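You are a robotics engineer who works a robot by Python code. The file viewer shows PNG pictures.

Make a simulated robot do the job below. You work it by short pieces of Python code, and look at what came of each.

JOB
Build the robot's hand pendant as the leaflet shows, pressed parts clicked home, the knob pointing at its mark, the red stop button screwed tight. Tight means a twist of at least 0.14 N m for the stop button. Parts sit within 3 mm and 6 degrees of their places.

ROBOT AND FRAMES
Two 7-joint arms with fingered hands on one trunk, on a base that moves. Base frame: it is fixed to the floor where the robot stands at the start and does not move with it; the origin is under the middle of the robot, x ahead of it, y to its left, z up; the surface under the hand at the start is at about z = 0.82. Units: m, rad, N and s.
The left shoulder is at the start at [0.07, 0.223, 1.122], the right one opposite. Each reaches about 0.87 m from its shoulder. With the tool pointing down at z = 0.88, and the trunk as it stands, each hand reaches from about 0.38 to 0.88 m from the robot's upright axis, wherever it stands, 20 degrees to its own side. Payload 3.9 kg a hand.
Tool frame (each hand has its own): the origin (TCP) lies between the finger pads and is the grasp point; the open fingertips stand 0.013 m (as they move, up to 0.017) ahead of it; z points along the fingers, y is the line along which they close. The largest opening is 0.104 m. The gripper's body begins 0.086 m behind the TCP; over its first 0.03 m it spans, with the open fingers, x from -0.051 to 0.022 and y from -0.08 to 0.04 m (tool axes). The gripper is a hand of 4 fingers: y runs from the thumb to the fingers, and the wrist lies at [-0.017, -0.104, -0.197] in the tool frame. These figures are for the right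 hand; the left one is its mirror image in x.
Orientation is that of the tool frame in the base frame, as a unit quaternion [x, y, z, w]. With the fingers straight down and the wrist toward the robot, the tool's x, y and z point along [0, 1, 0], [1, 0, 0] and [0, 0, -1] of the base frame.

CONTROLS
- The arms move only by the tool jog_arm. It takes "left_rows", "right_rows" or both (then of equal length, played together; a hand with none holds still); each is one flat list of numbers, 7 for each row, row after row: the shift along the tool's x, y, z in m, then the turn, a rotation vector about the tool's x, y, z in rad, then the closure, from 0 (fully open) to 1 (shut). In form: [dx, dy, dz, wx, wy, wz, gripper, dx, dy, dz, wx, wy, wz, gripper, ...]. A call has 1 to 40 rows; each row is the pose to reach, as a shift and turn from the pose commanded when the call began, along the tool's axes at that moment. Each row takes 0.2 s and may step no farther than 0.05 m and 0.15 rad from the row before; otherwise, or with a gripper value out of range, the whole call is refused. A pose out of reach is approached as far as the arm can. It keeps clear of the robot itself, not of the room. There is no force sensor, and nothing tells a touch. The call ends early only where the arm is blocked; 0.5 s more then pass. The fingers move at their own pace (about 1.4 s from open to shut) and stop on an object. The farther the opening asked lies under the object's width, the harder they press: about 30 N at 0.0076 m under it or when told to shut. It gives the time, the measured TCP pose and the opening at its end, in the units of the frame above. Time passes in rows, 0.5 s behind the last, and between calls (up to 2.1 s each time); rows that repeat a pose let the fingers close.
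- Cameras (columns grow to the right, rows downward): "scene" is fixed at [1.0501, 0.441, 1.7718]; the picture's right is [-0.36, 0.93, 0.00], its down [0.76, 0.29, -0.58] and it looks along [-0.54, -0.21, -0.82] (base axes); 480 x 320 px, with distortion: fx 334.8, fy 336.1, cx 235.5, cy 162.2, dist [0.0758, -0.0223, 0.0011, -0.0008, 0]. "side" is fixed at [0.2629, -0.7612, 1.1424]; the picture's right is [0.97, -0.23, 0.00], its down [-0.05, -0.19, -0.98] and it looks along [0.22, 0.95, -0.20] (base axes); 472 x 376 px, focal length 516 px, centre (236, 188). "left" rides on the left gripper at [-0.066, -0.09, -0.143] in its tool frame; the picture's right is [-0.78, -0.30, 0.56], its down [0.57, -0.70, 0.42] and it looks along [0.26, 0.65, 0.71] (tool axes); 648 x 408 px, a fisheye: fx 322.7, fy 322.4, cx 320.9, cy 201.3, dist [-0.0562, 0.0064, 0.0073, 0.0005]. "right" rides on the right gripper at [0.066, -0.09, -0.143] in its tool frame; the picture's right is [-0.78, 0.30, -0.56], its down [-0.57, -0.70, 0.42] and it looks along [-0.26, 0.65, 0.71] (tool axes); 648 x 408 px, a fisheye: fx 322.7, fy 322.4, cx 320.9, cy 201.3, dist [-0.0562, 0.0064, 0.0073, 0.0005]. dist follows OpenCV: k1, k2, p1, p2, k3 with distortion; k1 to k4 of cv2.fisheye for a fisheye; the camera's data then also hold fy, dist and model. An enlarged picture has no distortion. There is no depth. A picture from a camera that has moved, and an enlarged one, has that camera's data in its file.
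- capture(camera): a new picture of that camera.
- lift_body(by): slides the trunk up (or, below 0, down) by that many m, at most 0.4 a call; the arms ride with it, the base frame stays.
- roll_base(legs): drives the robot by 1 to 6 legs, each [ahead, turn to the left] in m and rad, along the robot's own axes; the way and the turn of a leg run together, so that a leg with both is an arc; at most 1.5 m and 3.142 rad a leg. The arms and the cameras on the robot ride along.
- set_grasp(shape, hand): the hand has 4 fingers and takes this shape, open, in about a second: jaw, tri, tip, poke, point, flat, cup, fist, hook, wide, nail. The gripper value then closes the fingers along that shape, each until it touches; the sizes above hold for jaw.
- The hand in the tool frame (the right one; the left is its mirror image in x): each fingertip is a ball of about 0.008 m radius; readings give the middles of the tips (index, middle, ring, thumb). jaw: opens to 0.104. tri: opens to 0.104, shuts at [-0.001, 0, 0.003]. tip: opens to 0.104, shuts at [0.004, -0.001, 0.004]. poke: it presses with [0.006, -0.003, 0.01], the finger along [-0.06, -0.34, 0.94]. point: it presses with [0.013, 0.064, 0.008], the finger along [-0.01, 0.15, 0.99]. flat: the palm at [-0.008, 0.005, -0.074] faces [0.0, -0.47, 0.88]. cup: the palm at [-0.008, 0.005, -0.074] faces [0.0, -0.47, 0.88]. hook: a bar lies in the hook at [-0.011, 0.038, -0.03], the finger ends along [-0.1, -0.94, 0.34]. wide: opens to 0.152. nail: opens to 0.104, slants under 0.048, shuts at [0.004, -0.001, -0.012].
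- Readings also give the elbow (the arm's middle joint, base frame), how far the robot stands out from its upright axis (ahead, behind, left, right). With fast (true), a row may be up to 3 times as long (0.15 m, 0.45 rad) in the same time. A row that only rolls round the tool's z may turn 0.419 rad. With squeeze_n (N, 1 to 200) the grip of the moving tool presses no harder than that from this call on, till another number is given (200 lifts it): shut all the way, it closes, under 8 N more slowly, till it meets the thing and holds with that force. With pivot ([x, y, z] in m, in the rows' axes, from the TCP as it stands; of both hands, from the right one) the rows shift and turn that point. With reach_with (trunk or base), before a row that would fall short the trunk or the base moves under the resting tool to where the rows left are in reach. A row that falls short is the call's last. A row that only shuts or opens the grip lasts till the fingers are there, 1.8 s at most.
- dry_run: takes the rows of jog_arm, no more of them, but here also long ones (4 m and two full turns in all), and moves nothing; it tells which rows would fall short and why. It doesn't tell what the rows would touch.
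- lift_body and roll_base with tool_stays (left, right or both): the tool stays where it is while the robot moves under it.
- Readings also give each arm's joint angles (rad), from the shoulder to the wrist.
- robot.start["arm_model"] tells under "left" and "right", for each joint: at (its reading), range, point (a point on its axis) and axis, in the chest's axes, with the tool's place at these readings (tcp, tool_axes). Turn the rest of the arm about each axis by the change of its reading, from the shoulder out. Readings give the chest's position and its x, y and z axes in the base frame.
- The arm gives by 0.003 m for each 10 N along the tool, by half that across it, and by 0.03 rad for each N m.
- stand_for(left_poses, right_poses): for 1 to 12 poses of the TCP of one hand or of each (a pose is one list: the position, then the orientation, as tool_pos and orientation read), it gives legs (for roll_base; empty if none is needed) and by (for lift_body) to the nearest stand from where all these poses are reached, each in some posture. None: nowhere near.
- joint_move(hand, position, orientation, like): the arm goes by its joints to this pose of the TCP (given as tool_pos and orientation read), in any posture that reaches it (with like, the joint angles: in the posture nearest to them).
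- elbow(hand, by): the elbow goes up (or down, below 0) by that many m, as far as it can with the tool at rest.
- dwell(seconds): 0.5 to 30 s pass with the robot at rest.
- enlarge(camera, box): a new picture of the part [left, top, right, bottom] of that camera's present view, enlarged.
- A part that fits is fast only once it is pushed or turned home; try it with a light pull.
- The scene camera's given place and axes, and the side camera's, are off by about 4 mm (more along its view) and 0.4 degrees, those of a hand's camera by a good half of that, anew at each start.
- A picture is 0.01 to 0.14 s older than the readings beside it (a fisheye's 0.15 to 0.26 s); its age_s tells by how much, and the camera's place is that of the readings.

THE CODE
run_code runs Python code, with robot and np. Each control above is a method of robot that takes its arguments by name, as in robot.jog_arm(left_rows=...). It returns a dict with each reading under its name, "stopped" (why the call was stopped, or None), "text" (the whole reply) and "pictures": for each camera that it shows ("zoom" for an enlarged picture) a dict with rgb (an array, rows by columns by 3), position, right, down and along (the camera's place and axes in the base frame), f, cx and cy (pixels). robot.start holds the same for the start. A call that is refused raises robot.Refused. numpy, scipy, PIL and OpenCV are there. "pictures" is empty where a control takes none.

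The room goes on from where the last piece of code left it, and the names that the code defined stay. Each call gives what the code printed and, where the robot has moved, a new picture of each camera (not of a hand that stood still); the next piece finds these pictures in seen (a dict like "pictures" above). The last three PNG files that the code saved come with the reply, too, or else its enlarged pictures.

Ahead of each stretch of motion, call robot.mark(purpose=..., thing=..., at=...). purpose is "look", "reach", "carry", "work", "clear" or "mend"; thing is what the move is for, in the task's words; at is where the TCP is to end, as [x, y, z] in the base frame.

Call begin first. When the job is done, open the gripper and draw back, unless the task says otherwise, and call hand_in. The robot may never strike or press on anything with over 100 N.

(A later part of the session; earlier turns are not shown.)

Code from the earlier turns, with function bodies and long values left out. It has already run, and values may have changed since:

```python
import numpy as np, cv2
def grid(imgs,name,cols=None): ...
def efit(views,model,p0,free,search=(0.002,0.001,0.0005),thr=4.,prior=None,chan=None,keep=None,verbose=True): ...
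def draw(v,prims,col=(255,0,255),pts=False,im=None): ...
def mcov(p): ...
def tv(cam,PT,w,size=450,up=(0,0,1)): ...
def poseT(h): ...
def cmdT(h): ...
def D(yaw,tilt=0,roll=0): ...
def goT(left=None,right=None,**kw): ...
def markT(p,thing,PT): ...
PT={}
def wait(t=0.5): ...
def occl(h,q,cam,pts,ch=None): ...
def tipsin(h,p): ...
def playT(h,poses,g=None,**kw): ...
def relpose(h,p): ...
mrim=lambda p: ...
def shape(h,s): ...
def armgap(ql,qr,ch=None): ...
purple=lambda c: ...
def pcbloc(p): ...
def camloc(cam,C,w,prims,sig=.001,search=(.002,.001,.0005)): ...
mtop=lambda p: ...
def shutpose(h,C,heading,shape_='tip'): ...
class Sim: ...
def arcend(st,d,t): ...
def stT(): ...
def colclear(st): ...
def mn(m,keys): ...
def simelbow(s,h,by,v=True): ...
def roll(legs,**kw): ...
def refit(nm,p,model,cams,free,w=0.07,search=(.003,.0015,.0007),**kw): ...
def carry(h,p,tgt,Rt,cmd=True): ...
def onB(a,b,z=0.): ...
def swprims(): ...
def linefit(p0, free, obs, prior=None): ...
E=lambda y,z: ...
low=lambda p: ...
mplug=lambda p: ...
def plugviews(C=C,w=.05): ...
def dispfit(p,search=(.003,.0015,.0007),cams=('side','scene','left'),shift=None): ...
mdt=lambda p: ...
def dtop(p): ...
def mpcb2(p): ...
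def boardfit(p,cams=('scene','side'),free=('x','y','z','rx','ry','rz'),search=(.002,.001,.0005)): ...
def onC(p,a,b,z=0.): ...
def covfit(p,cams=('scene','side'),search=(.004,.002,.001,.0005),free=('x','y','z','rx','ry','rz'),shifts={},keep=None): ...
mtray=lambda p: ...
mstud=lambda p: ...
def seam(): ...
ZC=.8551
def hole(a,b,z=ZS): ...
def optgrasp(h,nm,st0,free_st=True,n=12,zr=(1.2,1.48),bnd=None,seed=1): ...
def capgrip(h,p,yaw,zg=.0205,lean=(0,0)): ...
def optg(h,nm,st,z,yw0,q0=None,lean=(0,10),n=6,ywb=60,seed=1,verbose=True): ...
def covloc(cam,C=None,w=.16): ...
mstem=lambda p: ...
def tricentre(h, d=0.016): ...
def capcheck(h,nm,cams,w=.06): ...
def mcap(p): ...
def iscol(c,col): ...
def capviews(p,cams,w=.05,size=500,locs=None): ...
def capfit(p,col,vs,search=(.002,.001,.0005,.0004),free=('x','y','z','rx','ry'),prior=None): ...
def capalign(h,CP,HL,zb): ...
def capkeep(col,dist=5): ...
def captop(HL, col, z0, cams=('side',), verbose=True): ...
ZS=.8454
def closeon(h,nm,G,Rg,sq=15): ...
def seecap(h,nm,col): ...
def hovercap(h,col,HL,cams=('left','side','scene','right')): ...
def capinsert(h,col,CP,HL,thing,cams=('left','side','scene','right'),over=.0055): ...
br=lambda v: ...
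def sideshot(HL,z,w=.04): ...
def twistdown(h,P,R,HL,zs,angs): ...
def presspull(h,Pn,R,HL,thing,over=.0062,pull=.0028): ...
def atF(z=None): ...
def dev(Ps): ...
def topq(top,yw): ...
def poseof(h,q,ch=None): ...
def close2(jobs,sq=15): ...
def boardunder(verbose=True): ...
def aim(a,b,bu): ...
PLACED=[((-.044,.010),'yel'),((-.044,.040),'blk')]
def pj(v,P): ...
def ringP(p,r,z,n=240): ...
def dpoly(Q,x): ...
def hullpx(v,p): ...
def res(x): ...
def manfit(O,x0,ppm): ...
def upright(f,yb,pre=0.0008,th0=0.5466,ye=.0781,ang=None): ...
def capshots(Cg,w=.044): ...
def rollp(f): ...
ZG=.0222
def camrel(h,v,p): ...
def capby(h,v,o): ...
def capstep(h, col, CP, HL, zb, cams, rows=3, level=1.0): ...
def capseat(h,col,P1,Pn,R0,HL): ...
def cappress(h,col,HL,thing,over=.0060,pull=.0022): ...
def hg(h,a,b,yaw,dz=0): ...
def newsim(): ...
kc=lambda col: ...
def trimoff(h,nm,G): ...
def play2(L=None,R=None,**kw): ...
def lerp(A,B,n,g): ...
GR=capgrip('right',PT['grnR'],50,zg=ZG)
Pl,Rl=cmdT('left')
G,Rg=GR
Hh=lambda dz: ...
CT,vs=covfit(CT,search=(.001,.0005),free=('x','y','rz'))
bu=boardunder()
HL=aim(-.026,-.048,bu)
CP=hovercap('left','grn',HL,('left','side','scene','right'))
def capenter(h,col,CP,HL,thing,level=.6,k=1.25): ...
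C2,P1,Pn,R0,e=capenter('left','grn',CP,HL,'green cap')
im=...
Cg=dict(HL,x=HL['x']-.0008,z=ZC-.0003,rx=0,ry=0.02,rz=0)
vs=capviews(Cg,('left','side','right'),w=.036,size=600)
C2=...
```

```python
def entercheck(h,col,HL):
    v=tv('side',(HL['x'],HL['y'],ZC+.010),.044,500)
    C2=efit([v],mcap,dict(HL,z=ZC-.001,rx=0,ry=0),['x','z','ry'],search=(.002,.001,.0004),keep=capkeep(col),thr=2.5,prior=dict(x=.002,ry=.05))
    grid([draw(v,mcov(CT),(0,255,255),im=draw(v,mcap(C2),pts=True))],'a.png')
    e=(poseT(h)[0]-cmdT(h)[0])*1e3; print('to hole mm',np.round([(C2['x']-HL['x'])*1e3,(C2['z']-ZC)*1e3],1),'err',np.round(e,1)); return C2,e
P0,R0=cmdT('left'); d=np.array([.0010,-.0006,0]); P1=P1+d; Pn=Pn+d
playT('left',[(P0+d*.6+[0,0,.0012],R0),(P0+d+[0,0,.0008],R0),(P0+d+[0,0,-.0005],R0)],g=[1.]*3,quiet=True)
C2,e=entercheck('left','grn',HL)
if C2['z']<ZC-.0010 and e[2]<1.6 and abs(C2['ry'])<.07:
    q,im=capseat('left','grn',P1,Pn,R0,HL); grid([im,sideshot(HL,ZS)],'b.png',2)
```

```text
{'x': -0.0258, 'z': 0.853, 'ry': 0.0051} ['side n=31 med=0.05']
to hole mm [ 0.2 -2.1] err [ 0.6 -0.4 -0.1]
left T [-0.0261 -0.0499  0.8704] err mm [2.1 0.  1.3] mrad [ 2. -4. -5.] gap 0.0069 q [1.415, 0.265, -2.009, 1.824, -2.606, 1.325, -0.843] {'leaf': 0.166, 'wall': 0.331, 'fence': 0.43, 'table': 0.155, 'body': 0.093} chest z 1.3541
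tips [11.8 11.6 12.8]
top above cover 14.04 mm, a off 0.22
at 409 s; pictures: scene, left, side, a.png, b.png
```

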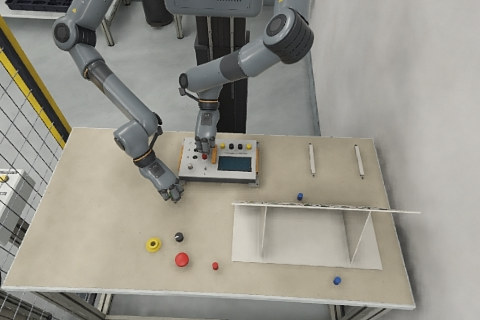

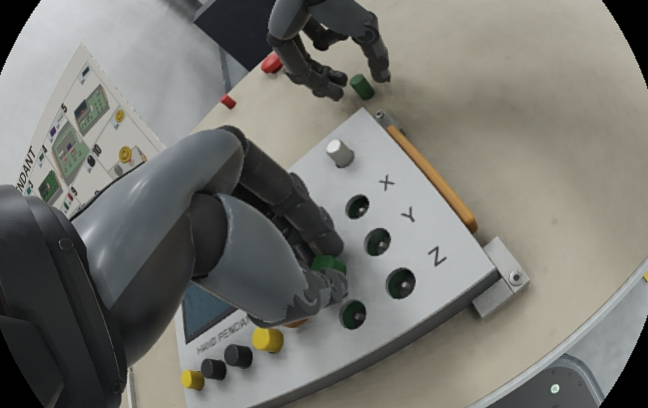

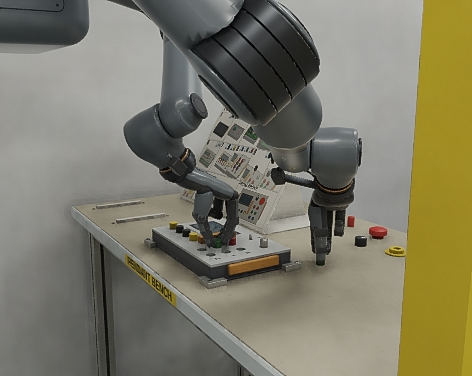

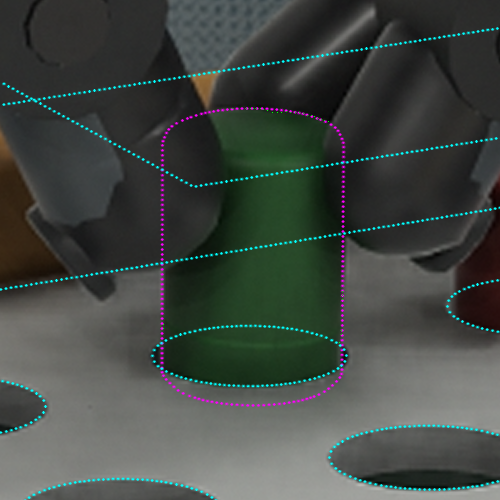

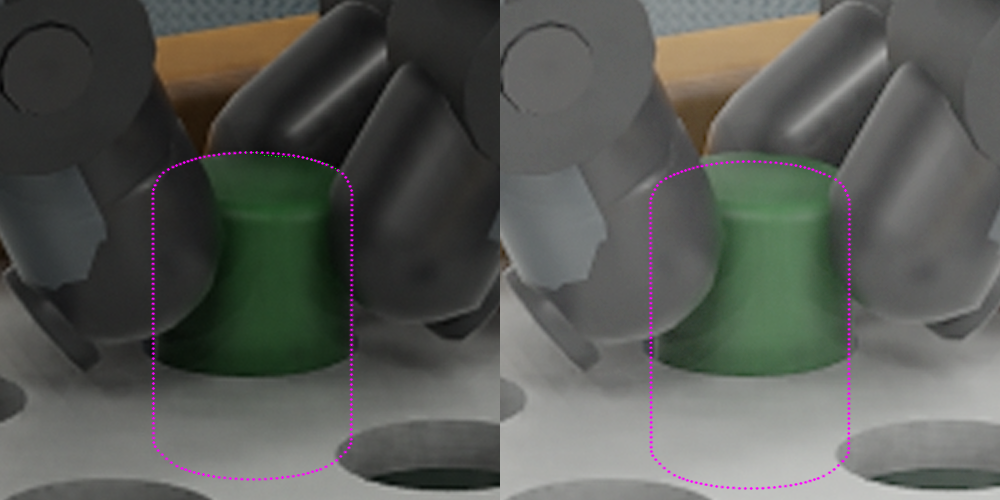

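```python
grid(cappress('left','grn',HL,'green cap',over=.0062,pull=.0025),'a.png',2)
```

```text
left T [-0.0264 -0.0492  0.8695] err mm [1.8 0.8 5.8] mrad [ 0. -8. -1.] gap 0.0071 q [1.41, 0.26, -2.011, 1.815, -2.609, 1.328, -0.84] {'leaf': 0.164, 'wall': 0.33, 'fence': 0.431, 'table': 0.152, 'body': 0.095} chest z 1.3533
top above cover 12.83 mm, a off -0.05
tips [11.  10.7 11.7]
left T [-0.0271 -0.0498  0.87  ] err mm [ 1.1  0.1 -2. ] mrad [ 1.  1. -1.] gap 0.0068 q [1.415, 0.265, -2.009, 1.824, -2.602, 1.326, -0.84] {'leaf': 0.165, 'wall': 0.33, 'fence': 0.431, 'table': 0.155, 'body': 0.093} chest z 1.3538
top above cover 13.16 mm, a off 0.06
hand rose 0.5 mm tips [11.4 11.1 11.7]
at 411 s; pictures: scene, side, a.png
```

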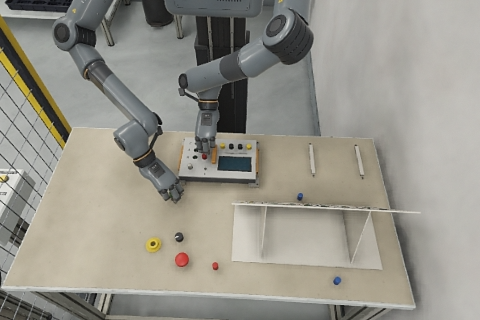

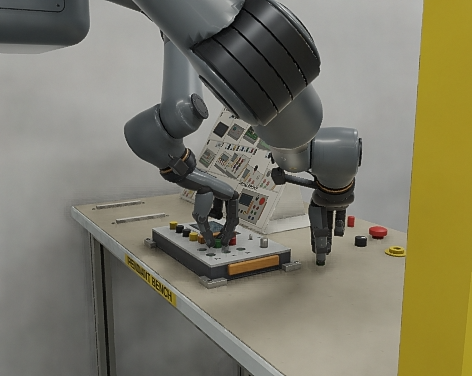

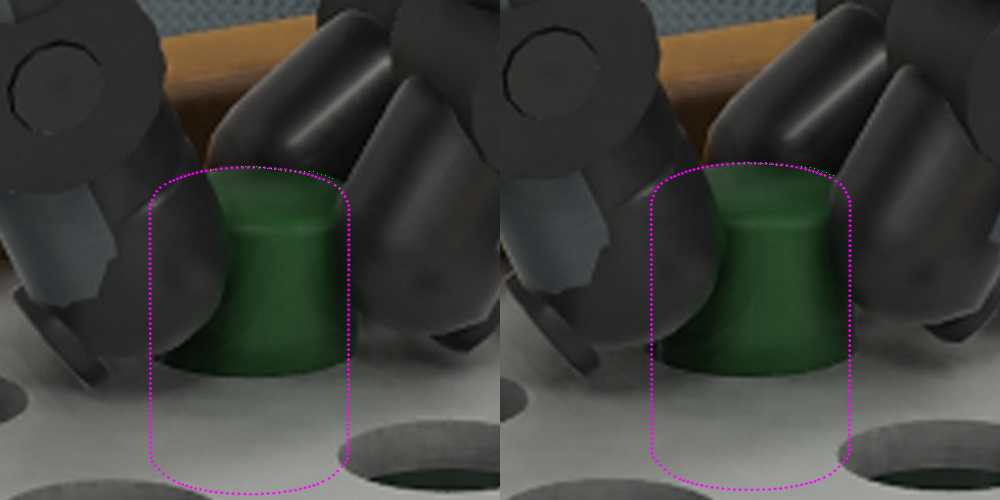

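```python
PLACED.append(((-.026,-.048),'grn'))
ims=[]
PT['bluN']=refit('bluN',dict(PT['bluN'],rx=0,ry=0,z=.8212),mcap,('scene','side'),['x','y'],keep=kc('blu'),thr=2.5)
grid(ims,'a.png',3)
Pr,Rr=cmdT('right'); Pl,Rl=cmdT('left')
pts=[onC(CT,-.026,-.08)+[0,0,z] for z in(.001,.011)]
for yl in(70,85,100,115):
    s=Sim(); G,Rg=capgrip('left',PT['bluN'],yl,zg=ZG); print('yl',yl)
    r=s.jog('left',[(Pl+[0,0,.035],Rl),(np.array([.02,.15,.95]),D(yl*.65,-1)),(G+[-.035,-.015,.075],Rg),(G+[-.003,0,.03],Rg),(G,Rg)],True); print('   ',{k:r[k] for k in('l.leaf','l.lim','l.body','l.wall','arms')})
for yr in(5,15):
    r=s.jog('right',[(Pr+[0,0,.04],Rr),(Pr+[-.04,.015,.08],D(40,-1)),hg('right',-.026,-.08,yr,.05),hg('right',-.026,-.08,yr,0)],True)
    print('   ',{k:r[k] for k in('r.lim','r.body','r.fence','arms')},[occl(h,s.q[h],c,pts) for h in('right','left') for c in('side','scene')])
    s.jog('right',[hg('right',-.026,-.08,yr,.05),(Pr+[-.04,.015,.08],D(40,-1)),(Pr,Rr)],False)
```

```text
bluN {'x': 0.126, 'y': 0.2685} ['scene n=50 med=0.06']
yl 70
jog left q=[1.25, 0.83, -1.97, 1.4, -2.17, 1.18, -0.7] elb=[-0.05  0.34  1.32] {'l.leaf': 0.014}
    {'l.leaf': 0.014, 'l.lim': 0.29, 'l.body': 0.074, 'l.wall': 0.149, 'arms': 0.078}
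yl 85
jog left q=[1.2, 0.79, -1.88, 1.28, -2.05, 1.3, -0.63] elb=[-0.05  0.33  1.3 ] {'l.leaf': 0.02}
    {'l.leaf': 0.02, 'l.lim': 0.29, 'l.body': 0.074, 'l.wall': 0.152, 'arms': 0.078}
yl 100
jog left q=[1.15, 0.74, -1.79, 1.14, -1.95, 1.39, -0.55] elb=[-0.05  0.32  1.28] {'l.leaf': 0.011}
    {'l.leaf': 0.011, 'l.lim': 0.29, 'l.body': 0.074, 'l.wall': 0.155, 'arms': 0.078}
yl 115
jog left q=[1.1, 0.7, -1.71, 0.99, -1.85, 1.48, -0.47] elb=[-0.05  0.31  1.27] {'l.leaf': -0.006}
    {'l.leaf': -0.006, 'l.lim': 0.29, 'l.body': 0.074, 'l.wall': 0.158, 'arms': 0.078}
jog right q=[-0.18, 0.51, -1.01, 2.01, -0.47, -1.11, 1.09] elb=[-0.36 -0.36  1.09] {'l.leaf': -0.006, 'r.fence': 0.058, 'r.body': 0.034}
    {'r.lim': 0.35, 'r.body': 0.034, 'r.fence': 0.058, 'arms': 0.195} [[0.022, 0.018], [-0.005, -0.001], [0.303, 0.298], [0.155, 0.156]]
jog right q=[-0.15, 0.59, -1.02, 2.04, -0.36, -1.02, 0.96] elb=[-0.35 -0.38  1.1 ] {'l.leaf': -0.006, 'r.fence': 0.056, 'r.body': 0.035}
    {'r.lim': 0.31, 'r.body': 0.035, 'r.fence': 0.056, 'arms': 0.195} [[0.018, 0.014], [-0.004, -0.001], [0.303, 0.298], [0.155, 0.156]]
at 411 s; pictures: a.png
```

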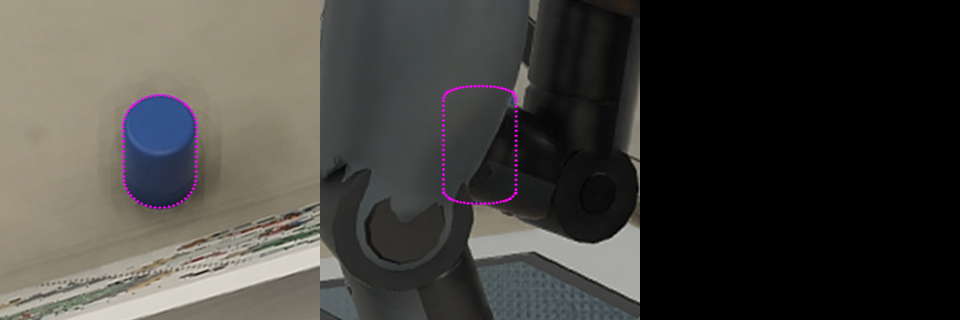

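```python
PT['grnR']['x']-=.0005; GR=capgrip('right',PT['grnR'],50,zg=ZG+.0002)
GL=capgrip('left',PT['bluN'],86,zg=ZG); G,Rg=GL
off=trimoff('right','grnR',GR[0]); Pr2=Pr-.85*off
markT('reach','green cap',GR[0])
A=(Pl+[0,.003,.033],Rl); B=(np.array([.02,.15,.95]),D(56,-1))
L=[(Pl+[0,0,-.0015],Rl,.87),(Pl+[0,0,-.0005],Rl,.87),(Pl+[0,0,.008],Rl,.87),(*A,.85)]+lerp(A,B,7,.7)
R=[(Pr2,Rr,.76)]*2+[(Pr2,Rr,1.)]*9
play2(L,R,squeeze_n=12)
print(tipsin('right',PT['grnR'])[[0,1,3]].tolist())
d,n,im=seecap('right','grnR','grn'); q,im2=captop(hole(-.026,-.048,ZS),'grn',ZS); grid([im,im2],'a.png',2)
```

```text
right off mm [ 2.   0.  -0.7]
left T [0.0216 0.1502 0.9498] err mm [ 1.6  0.2 -0.2] mrad [-3. -3. -1.] gap 0.0302 q [1.445, 0.866, -1.922, 2.023, -2.222, 1.51, -0.501] {'leaf': 0.15, 'wall': 0.182, 'fence': 0.578, 'table': 0.238, 'body': 0.144} chest z 1.3517
right T [ 0.1313 -0.141   0.8467] err mm [-0.4 -0.8 -0.8] mrad [-0.  2. -4.] gap 0.0092 q [0.403, 0.791, -0.998, 1.688, 0.792, -0.618, 0.0] {'leaf': 0.149, 'wall': 0.671, 'fence': 0.078, 'table': 0.137, 'body': 0.185} chest z 1.3517
[[-1.4, 13.0, 21.0], [11.9, -0.4, 21.5], [-11.4, -10.8, 23.3]]
seen off mm [0.6 0.5] n 13
top above cover 13.04 mm, a off 0.78
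at 414 s; pictures: scene, right, left, side, a.png
```

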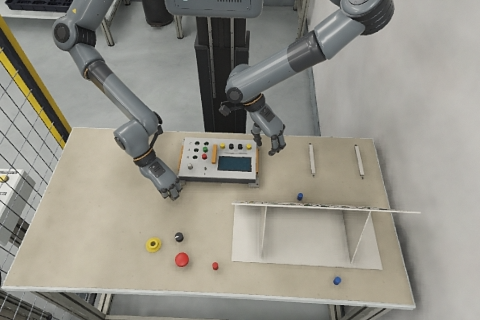

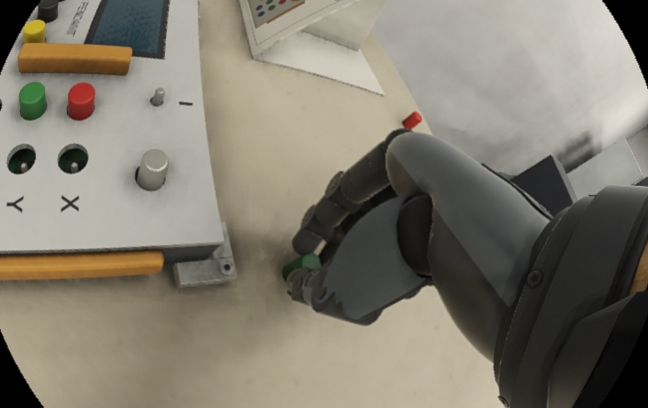

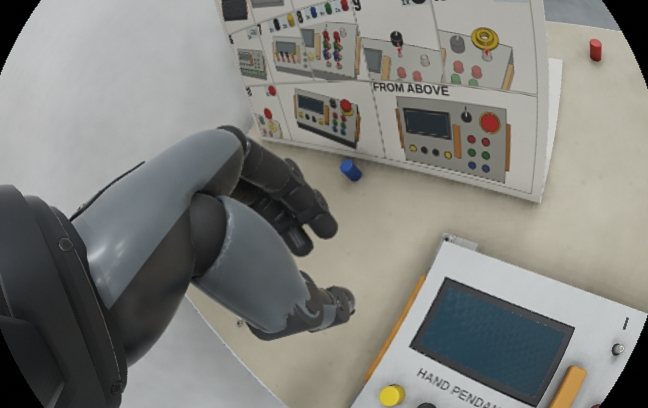

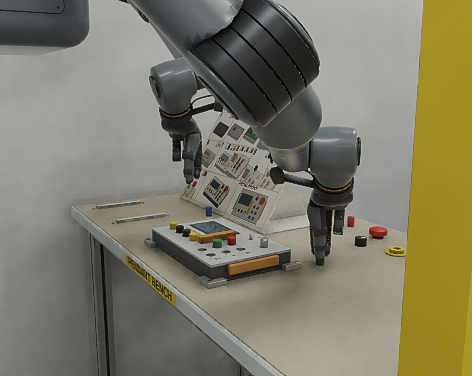

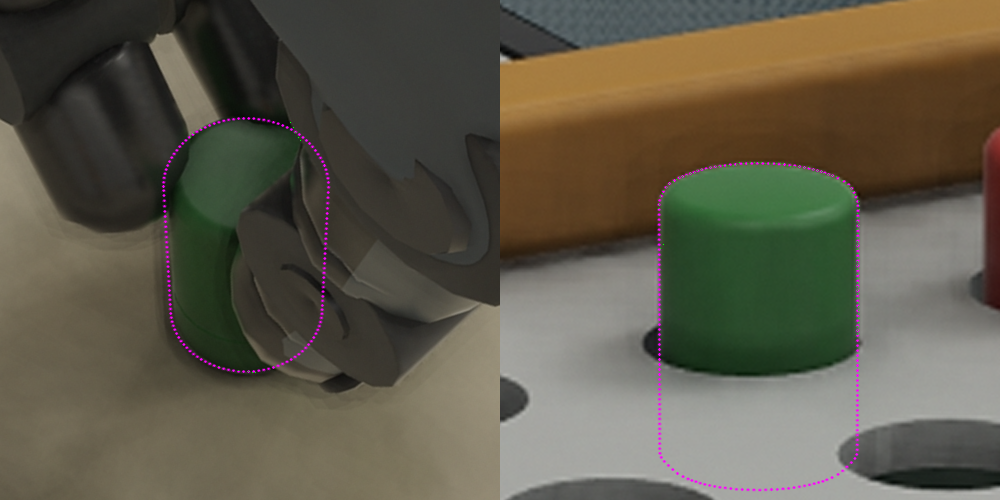

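```python
Pr,Rr=cmdT('right'); G,Rg=GL
Hh=lambda dz: hg('right',-.026,-.080,4,ZC-ZS+dz)
markT('carry','green cap',Hh(.004)[0])
goT(right=[(Pr+[0,0,.012],Rr,1.,.008),(Pr+[-.002,0,.045],Rr,1.,.018),(Pr+[-.045,.017,.082],D(38,-1),1.,.028),(Hh(.042)[0]+[.015,-.005,0],Hh(0)[1],1.,.028),(Hh(.019)[0],Hh(0)[1],1.,.016),(*Hh(.004),1.,.007)],
    left=[(G+[-.035,-.015,.075],Rg,.7,.03),(G+[-.003,0,.03],Rg,.7,.018),(G+[0,0,.006],Rg,.7,.009),(G,Rg,.7,.004)],squeeze_n=11)
wait()
CT,vs=covfit(CT,search=(.001,.0005),free=('x','y','rz'))
bu=boardunder(); HL=aim(-.026,-.08,bu)
d,n,im=seecap('left','bluN','blu'); grid([im],'b.png')
CP=hovercap('right','grn',HL,('right','side','scene','left'))
```

```text
left T [0.1285 0.2688 0.8468] err mm [ 1.5  2.1 -0.1] mrad [ 1. -0. -3.] gap 0.0302 q [1.192, 0.792, -1.864, 1.272, -2.049, 1.307, -0.628] {'leaf': 0.02, 'wall': 0.182, 'fence': 0.682, 'table': 0.134, 'body': 0.195} chest z 1.3522
right T [-0.028  -0.0793  0.8844] err mm [ 0.  -1.6 -0.4] mrad [-1. -3. -2.] gap 0.0086 q [-0.183, 0.513, -1.007, 2.054, -0.464, -1.157, 1.079] {'leaf': 0.197, 'wall': 0.581, 'fence': 0.182, 'table': 0.146, 'body': 0.058} chest z 1.3522
{'x': -0.0, 'y': 0.0009, 'rz': -0.0022} ['scene n=833 med=0.16', 'scene n=929 med=0.13', 'side n=783 med=0.16', 'side n=818 med=0.15']
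board vs cover mm [ 0.23 -0.67] mrad 2.0 [[0.4, -0.6], [0.4, -0.6], [0.2, -0.7], [0.2, -0.8], [0.1, -0.8], [0.0, -0.8]]
stem off hole mm [ 0.39 -0.72]
seen off mm [-2.4  0.8] n 87
{'x': -0.0013, 'y': -0.0009, 'z': -0.0007} ['right n=900 med=0.08']
shift [1.33 0.94 0.67] tool [ 0.85  1.41 -0.64]
{'x': -0.0244, 'y': -0.0795, 'z': 0.8584, 'rx': -0.0139, 'ry': -0.0297} ['right n=43 med=0.44', 'side n=82 med=0.08', 'scene n=16 med=0.06']
to hole mm [ 1.7 -0.1  3.3] TCP over bottom 25.8
at 418 s; pictures: scene, right, left, side, b.png, a.png
```

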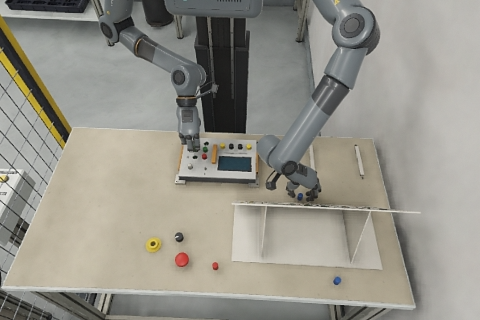

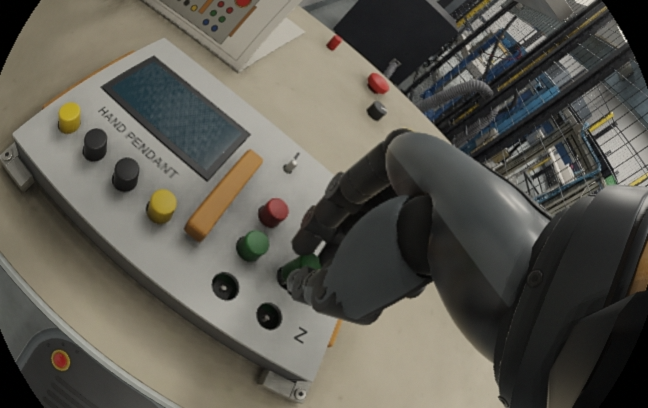

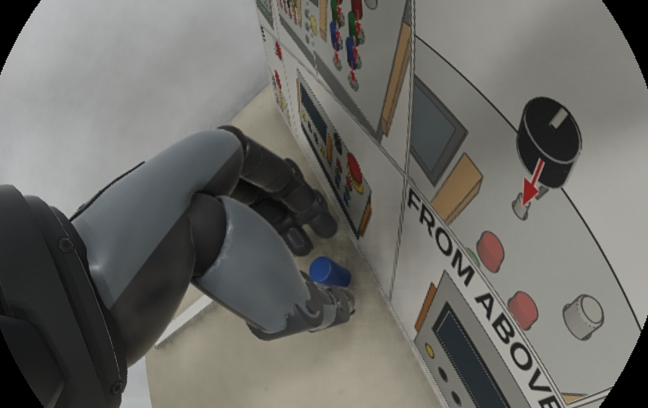

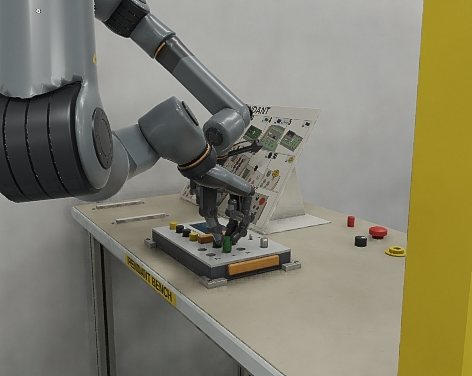

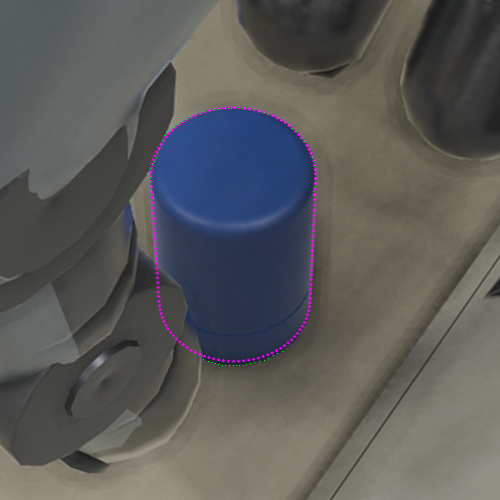

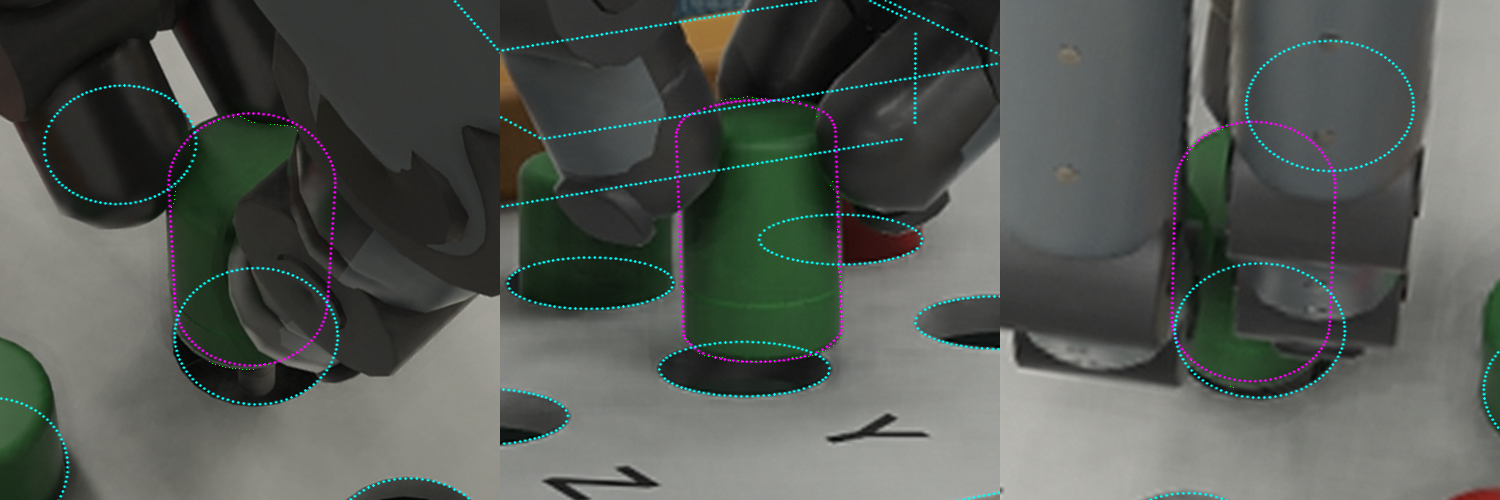

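```python
markT('carry','green cap',np.array([HL['x'],HL['y'],.882]))
CP=capstep('right','grn',CP,HL,ZC+.0015,('right','side','scene'),level=.6)
```

```text
{'x': 0.0005, 'y': -0.0006, 'z': -0.0003} ['right n=906 med=0.09']
shift [-0.47  0.62  0.32] tool [ 0.66 -0.42 -0.31]
{'x': -0.0255, 'y': -0.078, 'z': 0.8569, 'rx': -0.004, 'ry': -0.0056} ['right n=23 med=0.20', 'side n=85 med=0.06', 'scene n=38 med=0.12']
to hole mm [0.5 1.3 1.8]
right T [-0.0279 -0.0775  0.883 ] err mm [ 1.3  0.3 -0.1] mrad [-3. -5. -2.] gap 0.0086 q [-0.182, 0.51, -1.002, 2.054, -0.438, -1.161, 1.07] {'leaf': 0.196, 'wall': 0.581, 'fence': 0.182, 'table': 0.147, 'body': 0.057} chest z 1.3521
at 419 s; pictures: scene, side, a.png
```

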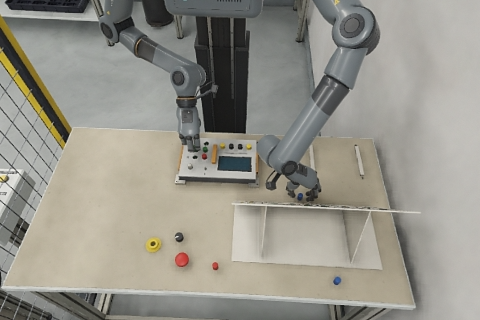

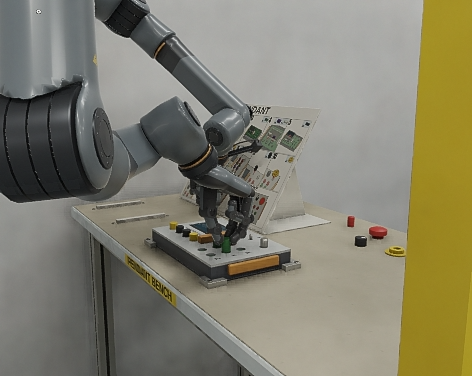

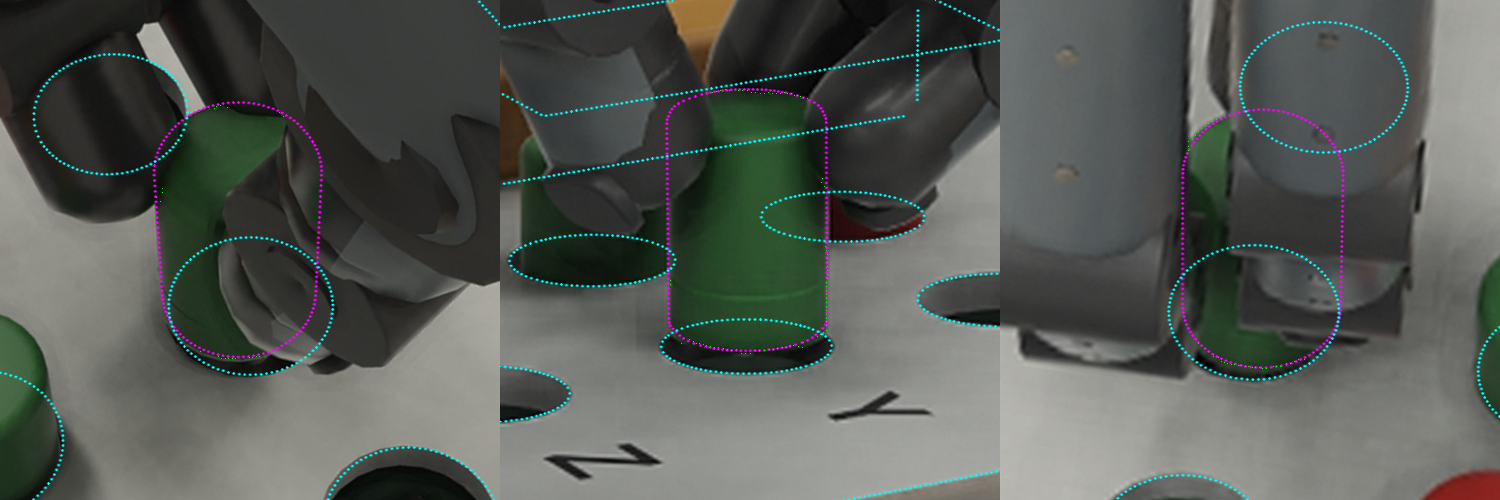

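```python
C2,P1,Pn,R0,e=capenter('right','grn',CP,HL,'green cap',level=0.,k=.85)
if C2['z']<ZC-.0010 and e[2]<1.6 and abs(C2['ry'])<.07:
    q,im=capseat('right','grn',P1,Pn,R0,HL); grid([im,sideshot(HL,ZS)],'b.png',2)
print(Pn)
```

```text
{'x': -0.0257, 'z': 0.8532, 'ry': 0.0037} ['side n=39 med=0.06']
to hole mm [ 0.3 -1.9] err [ 1.2 -1.1 -0.4]
right T [-0.0292 -0.0793  0.872 ] err mm [ 0.5 -0.4  1.9] mrad [-1. -1. -6.] gap 0.0088 q [-0.18, 0.51, -1.005, 2.019, -0.447, -1.134, 1.094] {'leaf': 0.193, 'wall': 0.582, 'fence': 0.182, 'table': 0.136, 'body': 0.065} chest z 1.3524
tips [12.3 12.6 14.9]
top above cover 14.02 mm, a off -0.07
[-0.0297 -0.0789  0.8716]
at 422 s; pictures: scene, right, side, a.png, b.png
```

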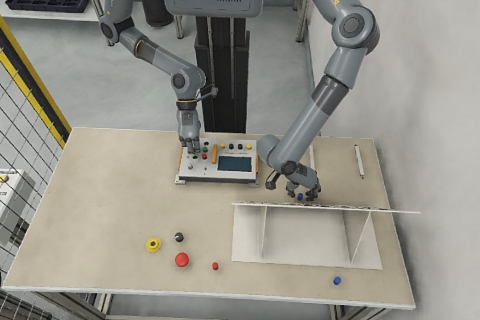

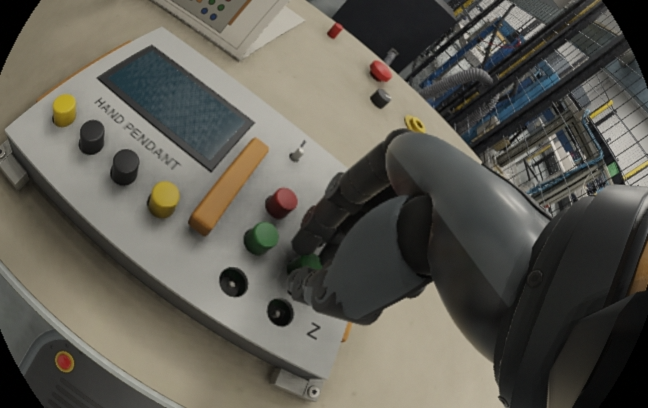

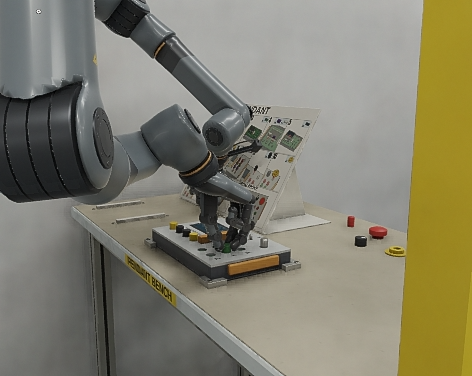

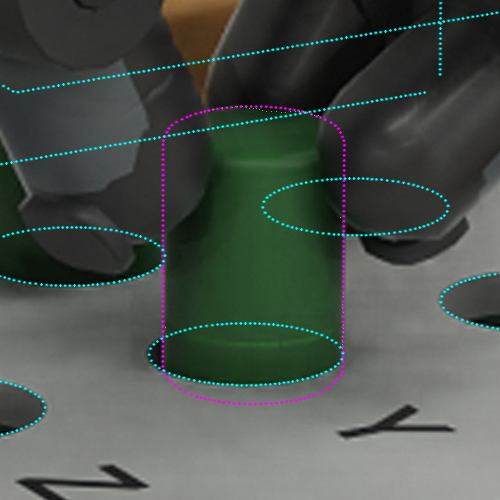

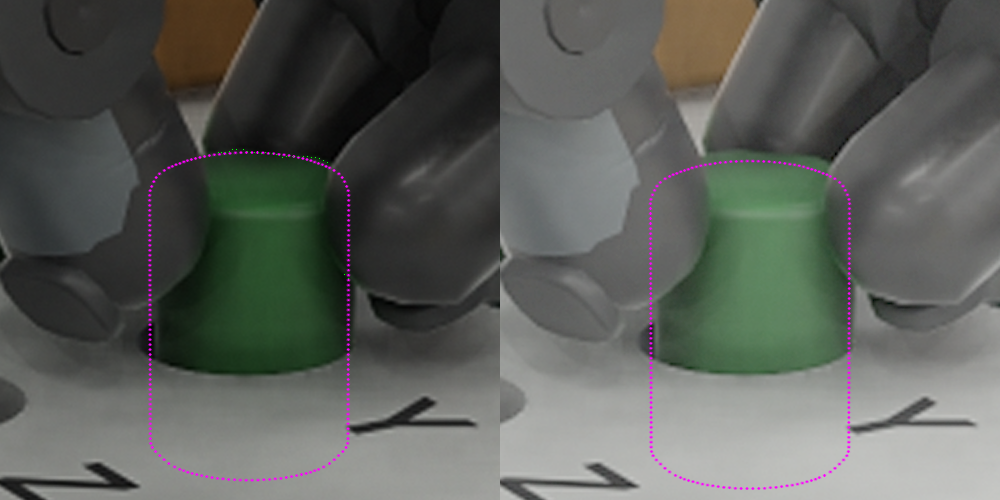

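```python
grid(cappress('right','grn',HL,'green cap',over=.0065,pull=.0025),'a.png',2)
```

```text
right T [-0.0284 -0.0793  0.8714] err mm [ 1.3 -0.4  6.4] mrad [ 0. -3. -6.] gap 0.0093 q [-0.18, 0.508, -1.005, 2.011, -0.45, -1.126, 1.1] {'leaf': 0.191, 'wall': 0.581, 'fence': 0.184, 'table': 0.134, 'body': 0.067} chest z 1.353
top above cover 13.16 mm, a off 0.22
tips [12.7 12.8 14.3]
right T [-0.0291 -0.0795  0.8719] err mm [ 0.6 -0.6 -2. ] mrad [-4.  2. -6.] gap 0.0089 q [-0.182, 0.508, -1.004, 2.023, -0.443, -1.141, 1.087] {'leaf': 0.192, 'wall': 0.58, 'fence': 0.184, 'table': 0.137, 'body': 0.064} chest z 1.3527
top above cover 13.72 mm, a off 0.12
hand rose 0.5 mm tips [13.1 12.6 14.8]
at 424 s; pictures: scene, side, a.png
```

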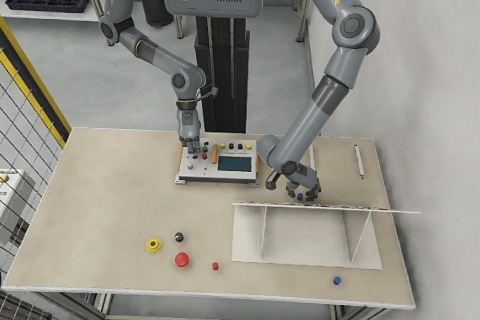

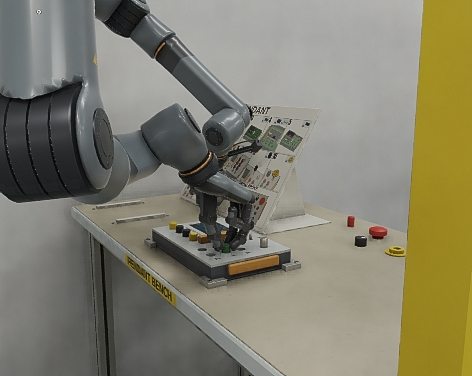

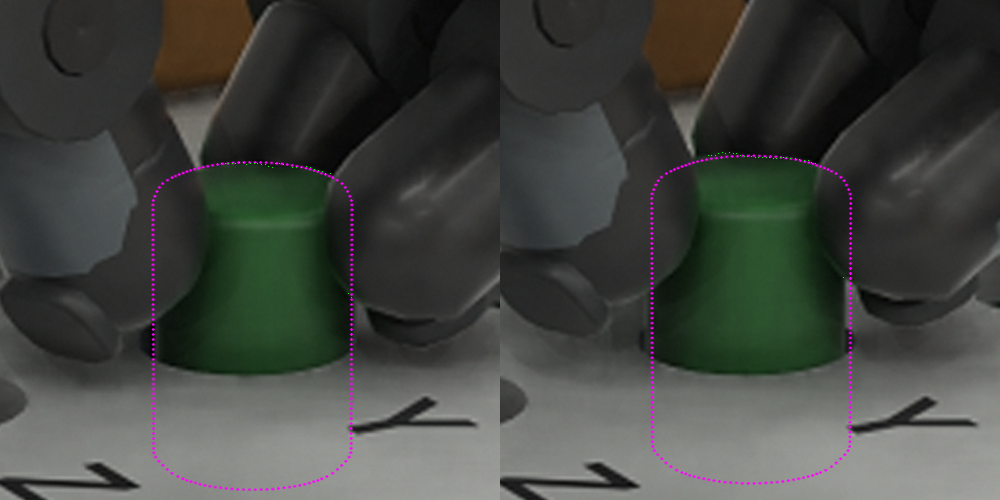

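```python
PLACED.append(((-.026,-.08),'grn'))
ims=[]
PT['bluF']=refit('bluF',dict(PT['bluF'],rx=0,ry=0,z=.8212),mcap,('scene',),['x','y'],keep=kc('blu'),thr=2.5)
PT['redF']=refit('redF',dict(PT['redF'],rx=0,ry=0,z=.8212),mcap,('scene','side'),['x','y'],keep=kc('red'),thr=2.5)
grid(ims,'a.png',3)
Pr,Rr=cmdT('right'); Pl,Rl=cmdT('left')
pts=[onC(CT,-.056,-.048)+[0,0,z] for z in(.001,.011)]
sel=lambda r,ks:{k:r[k] for k in ks}
for park,py in(((.10,-.15,.93),55),((.10,-.19,.94),50),((.11,-.12,.93),60)):
    s=Sim(); print('park',park)
    r=s.jog('right',[(Pr+[0,0,.035],Rr),(np.array(park),D(py,-1))],True)
    r=s.jog('left',[(Pl+[-.002,0,.035],Rl),(Pl+[-.04,-.02,.085],Rl),(np.array([0,.12,.95]),D(48,-1)),hg('left',-.056,-.048,0,.05),hg('left',-.056,-.048,0,0)],True)
    print('   ',sel(r,('l.lim','l.body','arms')),[occl(h,s.q[h],c,pts) for h in('right','left') for c in('side','scene')])
Ph,Rh=hg('left',-.056,-.048,0,0)
r=s.jog('left',[(Ph+[0,0,.04],Rh),(np.array([0,.15,1.02]),D(55,-1)),(np.array([.13,.34,1.16]),D(100,-1))],True); print(sel(r,('l.lim','l.leaf','l.wall','arms')))
r=s.jog('right',[(np.array([.08,-.04,.95]),D(50,-1))],True)
r=s.roll(.256,0,True); print(r)
import copy
for yaw in(75,85,95):
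  for lean in((0,0),(0,5)):
    s2=copy.deepcopy(s); G,Rg=capgrip('left',PT['bluF'],yaw,zg=ZG,lean=lean); print(yaw,lean,end=' ')
    r=s2.jog('left',[(np.array([.42,.345,1.08]),D((100+yaw)/2,-1)),(np.array([.42,.35,.95]),Rg),(G+[.012,0,.045],Rg),(G+[0,0,.025],Rg),(G,Rg)],True)
for yaw in(40,60,80):
    s2=copy.deepcopy(s); G,Rg=capgrip('right',PT['redF'],yaw,zg=ZG); print(yaw,end=' ')
    r=s2.jog('right',[(G+[-.005,-.01,.05],Rg),(G+[0,0,.025],Rg),(G,Rg)],True)
```

```text
bluF {'x': 0.3796, 'y': 0.3503} ['scene n=53 med=0.08']
redF {'x': 0.3578, 'y': 0.0177} ['scene n=54 med=0.07', 'side n=100 med=0.14']
park (0.1, -0.15, 0.93)
jog right q=[0.42, 1.03, -0.97, 2.01, 0.9, -0.7, 0.02] elb=[-0.2  -0.47  1.21] {'l.leaf': 0.021, 'r.fence': 0.029, 'r.body': 0.04}
jog left q=[1.4, 0.25, -2.01, 1.88, -2.61, 1.37, -0.79] elb=[-0.01  0.17  1.3 ] {'l.leaf': 0.03, 'l.body': 0.043, 'r.fence': 0.029}
    {'l.lim': 0.25, 'l.body': 0.043, 'arms': 0.105} [[0.138, 0.135], [0.088, 0.09], [0.023, 0.019], [-0.009, -0.004]]
park (0.1, -0.19, 0.94)
jog right q=[0.34, 1.12, -0.89, 2.05, 0.91, -0.68, 0.06] elb=[-0.23 -0.49  1.23] {'l.leaf': 0.021, 'r.fence': 0.012, 'r.body': 0.04}
jog left q=[1.4, 0.25, -2.01, 1.88, -2.61, 1.37, -0.79] elb=[-0.01  0.17  1.3 ] {'l.leaf': 0.03, 'l.body': 0.043, 'r.fence': 0.012}
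    {'l.lim': 0.25, 'l.body': 0.043, 'arms': 0.126} [[0.142, 0.138], [0.125, 0.126], [0.023, 0.019], [-0.009, -0.004]]
park (0.11, -0.12, 0.93)
jog right q=[0.5, 0.95, -1.01, 1.95, 0.97, -0.73, -0.07] elb=[-0.18 -0.46  1.2 ] {'l.leaf': 0.021, 'r.fence': 0.047, 'r.body': 0.04}
jog left q=[1.4, 0.25, -2.01, 1.88, -2.61, 1.37, -0.79] elb=[-0.01  0.17  1.3 ] {'l.leaf': 0.03, 'l.body': 0.043, 'r.fence': 0.047}
    {'l.lim': 0.25, 'l.body': 0.043, 'arms': 0.102} [[0.144, 0.14], [0.067, 0.07], [0.023, 0.019], [-0.009, -0.004]]
jog left q=[1.72, 1.38, -1.81, 1.67, -1.74, 1.75, -0.84] elb=[-0.13  0.42  1.46] {'l.body': 0.047, 'r.fence': 0.047}
{'l.lim': 0.26, 'l.leaf': 0.167, 'l.wall': 0.095, 'arms': 0.104}
jog right q=[0.43, 0.75, -1.02, 2.04, 0.52, -0.93, 0.36] elb=[-0.19 -0.41  1.16] {'r.fence': 0.054}
roll [-0.131 -0.023 -0.01 ] L[0.39 0.34 1.16] R[ 0.34 -0.04  0.95] {'r.leaf': 0.048, 'col': 0.048}
{'l.leaf': 0.07, 'l.wall': 0.096, 'l.fence': 0.707, 'l.table': 0.446, 'l.body': 0.224, 'l.lim': 0.26, 'r.leaf': 0.048, 'r.wall': 0.571, 'r.fence': 0.085, 'r.table': 0.225, 'r.body': 0.148, 'r.lim': 0.47, 'arms': 0.328, 'col': 0.048}
75 (0, 0) jog left q=[1.21, 0.98, -1.96, 1.37, -2.17, 1.1, -0.77] elb=[0.18 0.37 1.32] {'l.leaf': -0.008, 'col': 0.048}
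75 (0, 5) jog left q=[1.21, 0.94, -1.96, 1.3, -2.08, 1.14, -0.89] elb=[0.19 0.37 1.32] {'l.leaf': 0.007, 'col': 0.048}
85 (0, 0) jog left q=[1.2, 0.94, -1.95, 1.29, -2.05, 1.16, -0.72] elb=[0.19 0.37 1.32] {'l.leaf': 0.009, 'col': 0.048}
85 (0, 5) jog left q=[1.19, 0.91, -1.94, 1.21, -1.97, 1.2, -0.84] elb=[0.19 0.36 1.31] {'l.leaf': 0.025, 'col': 0.048}
95 (0, 0) jog left q=[1.18, 0.9, -1.93, 1.2, -1.94, 1.22, -0.67] elb=[0.19 0.36 1.31] {'l.leaf': 0.018, 'col': 0.048}
95 (0, 5) jog left q=[1.18, 0.87, -1.91, 1.11, -1.87, 1.26, -0.79] elb=[0.2  0.35 1.3 ] {'l.leaf': 0.021, 'col': 0.048}
40 jog right q=[0.39, 0.4, -1.11, 1.59, 0.19, -0.8, 0.56] elb=[ 0.07 -0.33  1.11] {'r.leaf': 0.031, 'col': 0.048}
60 jog right q=[0.54, 0.49, -1.18, 1.59, 0.61, -0.69, 0.13] elb=[ 0.1  -0.35  1.13] {'col': 0.048}
80 jog right q=[0.71, 0.52, -1.25, 1.52, 1.12, -0.67, -0.42] elb=[ 0.14 -0.35  1.17] {'col': 0.048}
at 424 s; pictures: a.png
```

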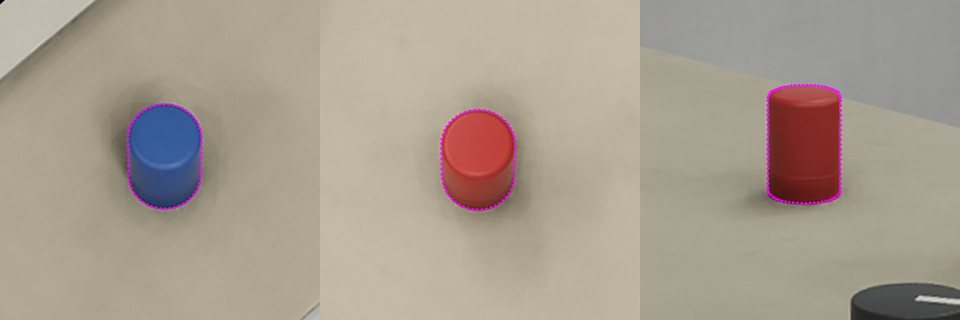

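```python
d,n,im=seecap('left','bluN','blu')
PT['bluN']['x']+=.8*d[0]; PT['bluN']['y']+=.8*d[1]; GL=capgrip('left',PT['bluN'],86,zg=ZG+.0003)
Pm,_=poseT('left'); p=PT['bluN']; off=((tricentre('left')-np.array([p['x'],p['y'],p['z']+ZG+.0003]))+(Pm-GL[0]))/2; print(off); assert np.abs(off).max()<.005
Pl2=Pl-.9*off
markT('reach','blue cap',GL[0])
A=(Pr+[.002,0,.033],Rr); B=(np.array([.11,-.11,.935]),D(58,-1))
R=[(Pr+[0,0,-.002],Rr,.85),(Pr+[0,0,-.001],Rr,.85),(Pr+[0,0,.007],Rr,.85),(*A,.83)]+lerp(A,B,7,.7)
L=[(Pl2,Rl,.76)]*2+[(Pl2,Rl,1.)]*9
play2(L,R,squeeze_n=12)
print(tipsin('left',PT['bluN'])[[0,1,3]].tolist())
d,n,im=seecap('left','bluN','blu'); q,im2=captop(hole(-.026,-.08,ZS),'grn',ZS); grid([im,im2],'a.png',2)
```

```text
seen off mm [-1.4  1. ] n 86
[ 0.002  -0.0001  0.0003]
left T [0.1251 0.2685 0.8474] err mm [-0.2  1.7  0.8] mrad [ 1. -0. -3.] gap 0.0083 q [1.192, 0.796, -1.866, 1.281, -2.051, 1.309, -0.621] {'leaf': 0.022, 'wall': 0.18, 'fence': 0.683, 'table': 0.134, 'body': 0.196} chest z 1.3524
right T [ 0.1112 -0.1106  0.9351] err mm [ 1.2 -0.6  0.1] mrad [ 3. -4.  1.] gap 0.0301 q [0.475, 0.913, -0.974, 1.957, 0.904, -0.77, -0.017] {'leaf': 0.148, 'wall': 0.641, 'fence': 0.053, 'table': 0.224, 'body': 0.203} chest z 1.3524
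[[9.4, 10.7, 23.0], [-10.1, 11.5, 23.3], [-1.1, -13.2, 22.7]]
seen off mm [1.  1.8] n 56
top above cover 13.03 mm, a off 0.25
at 427 s; pictures: scene, right, left, side, a.png
```

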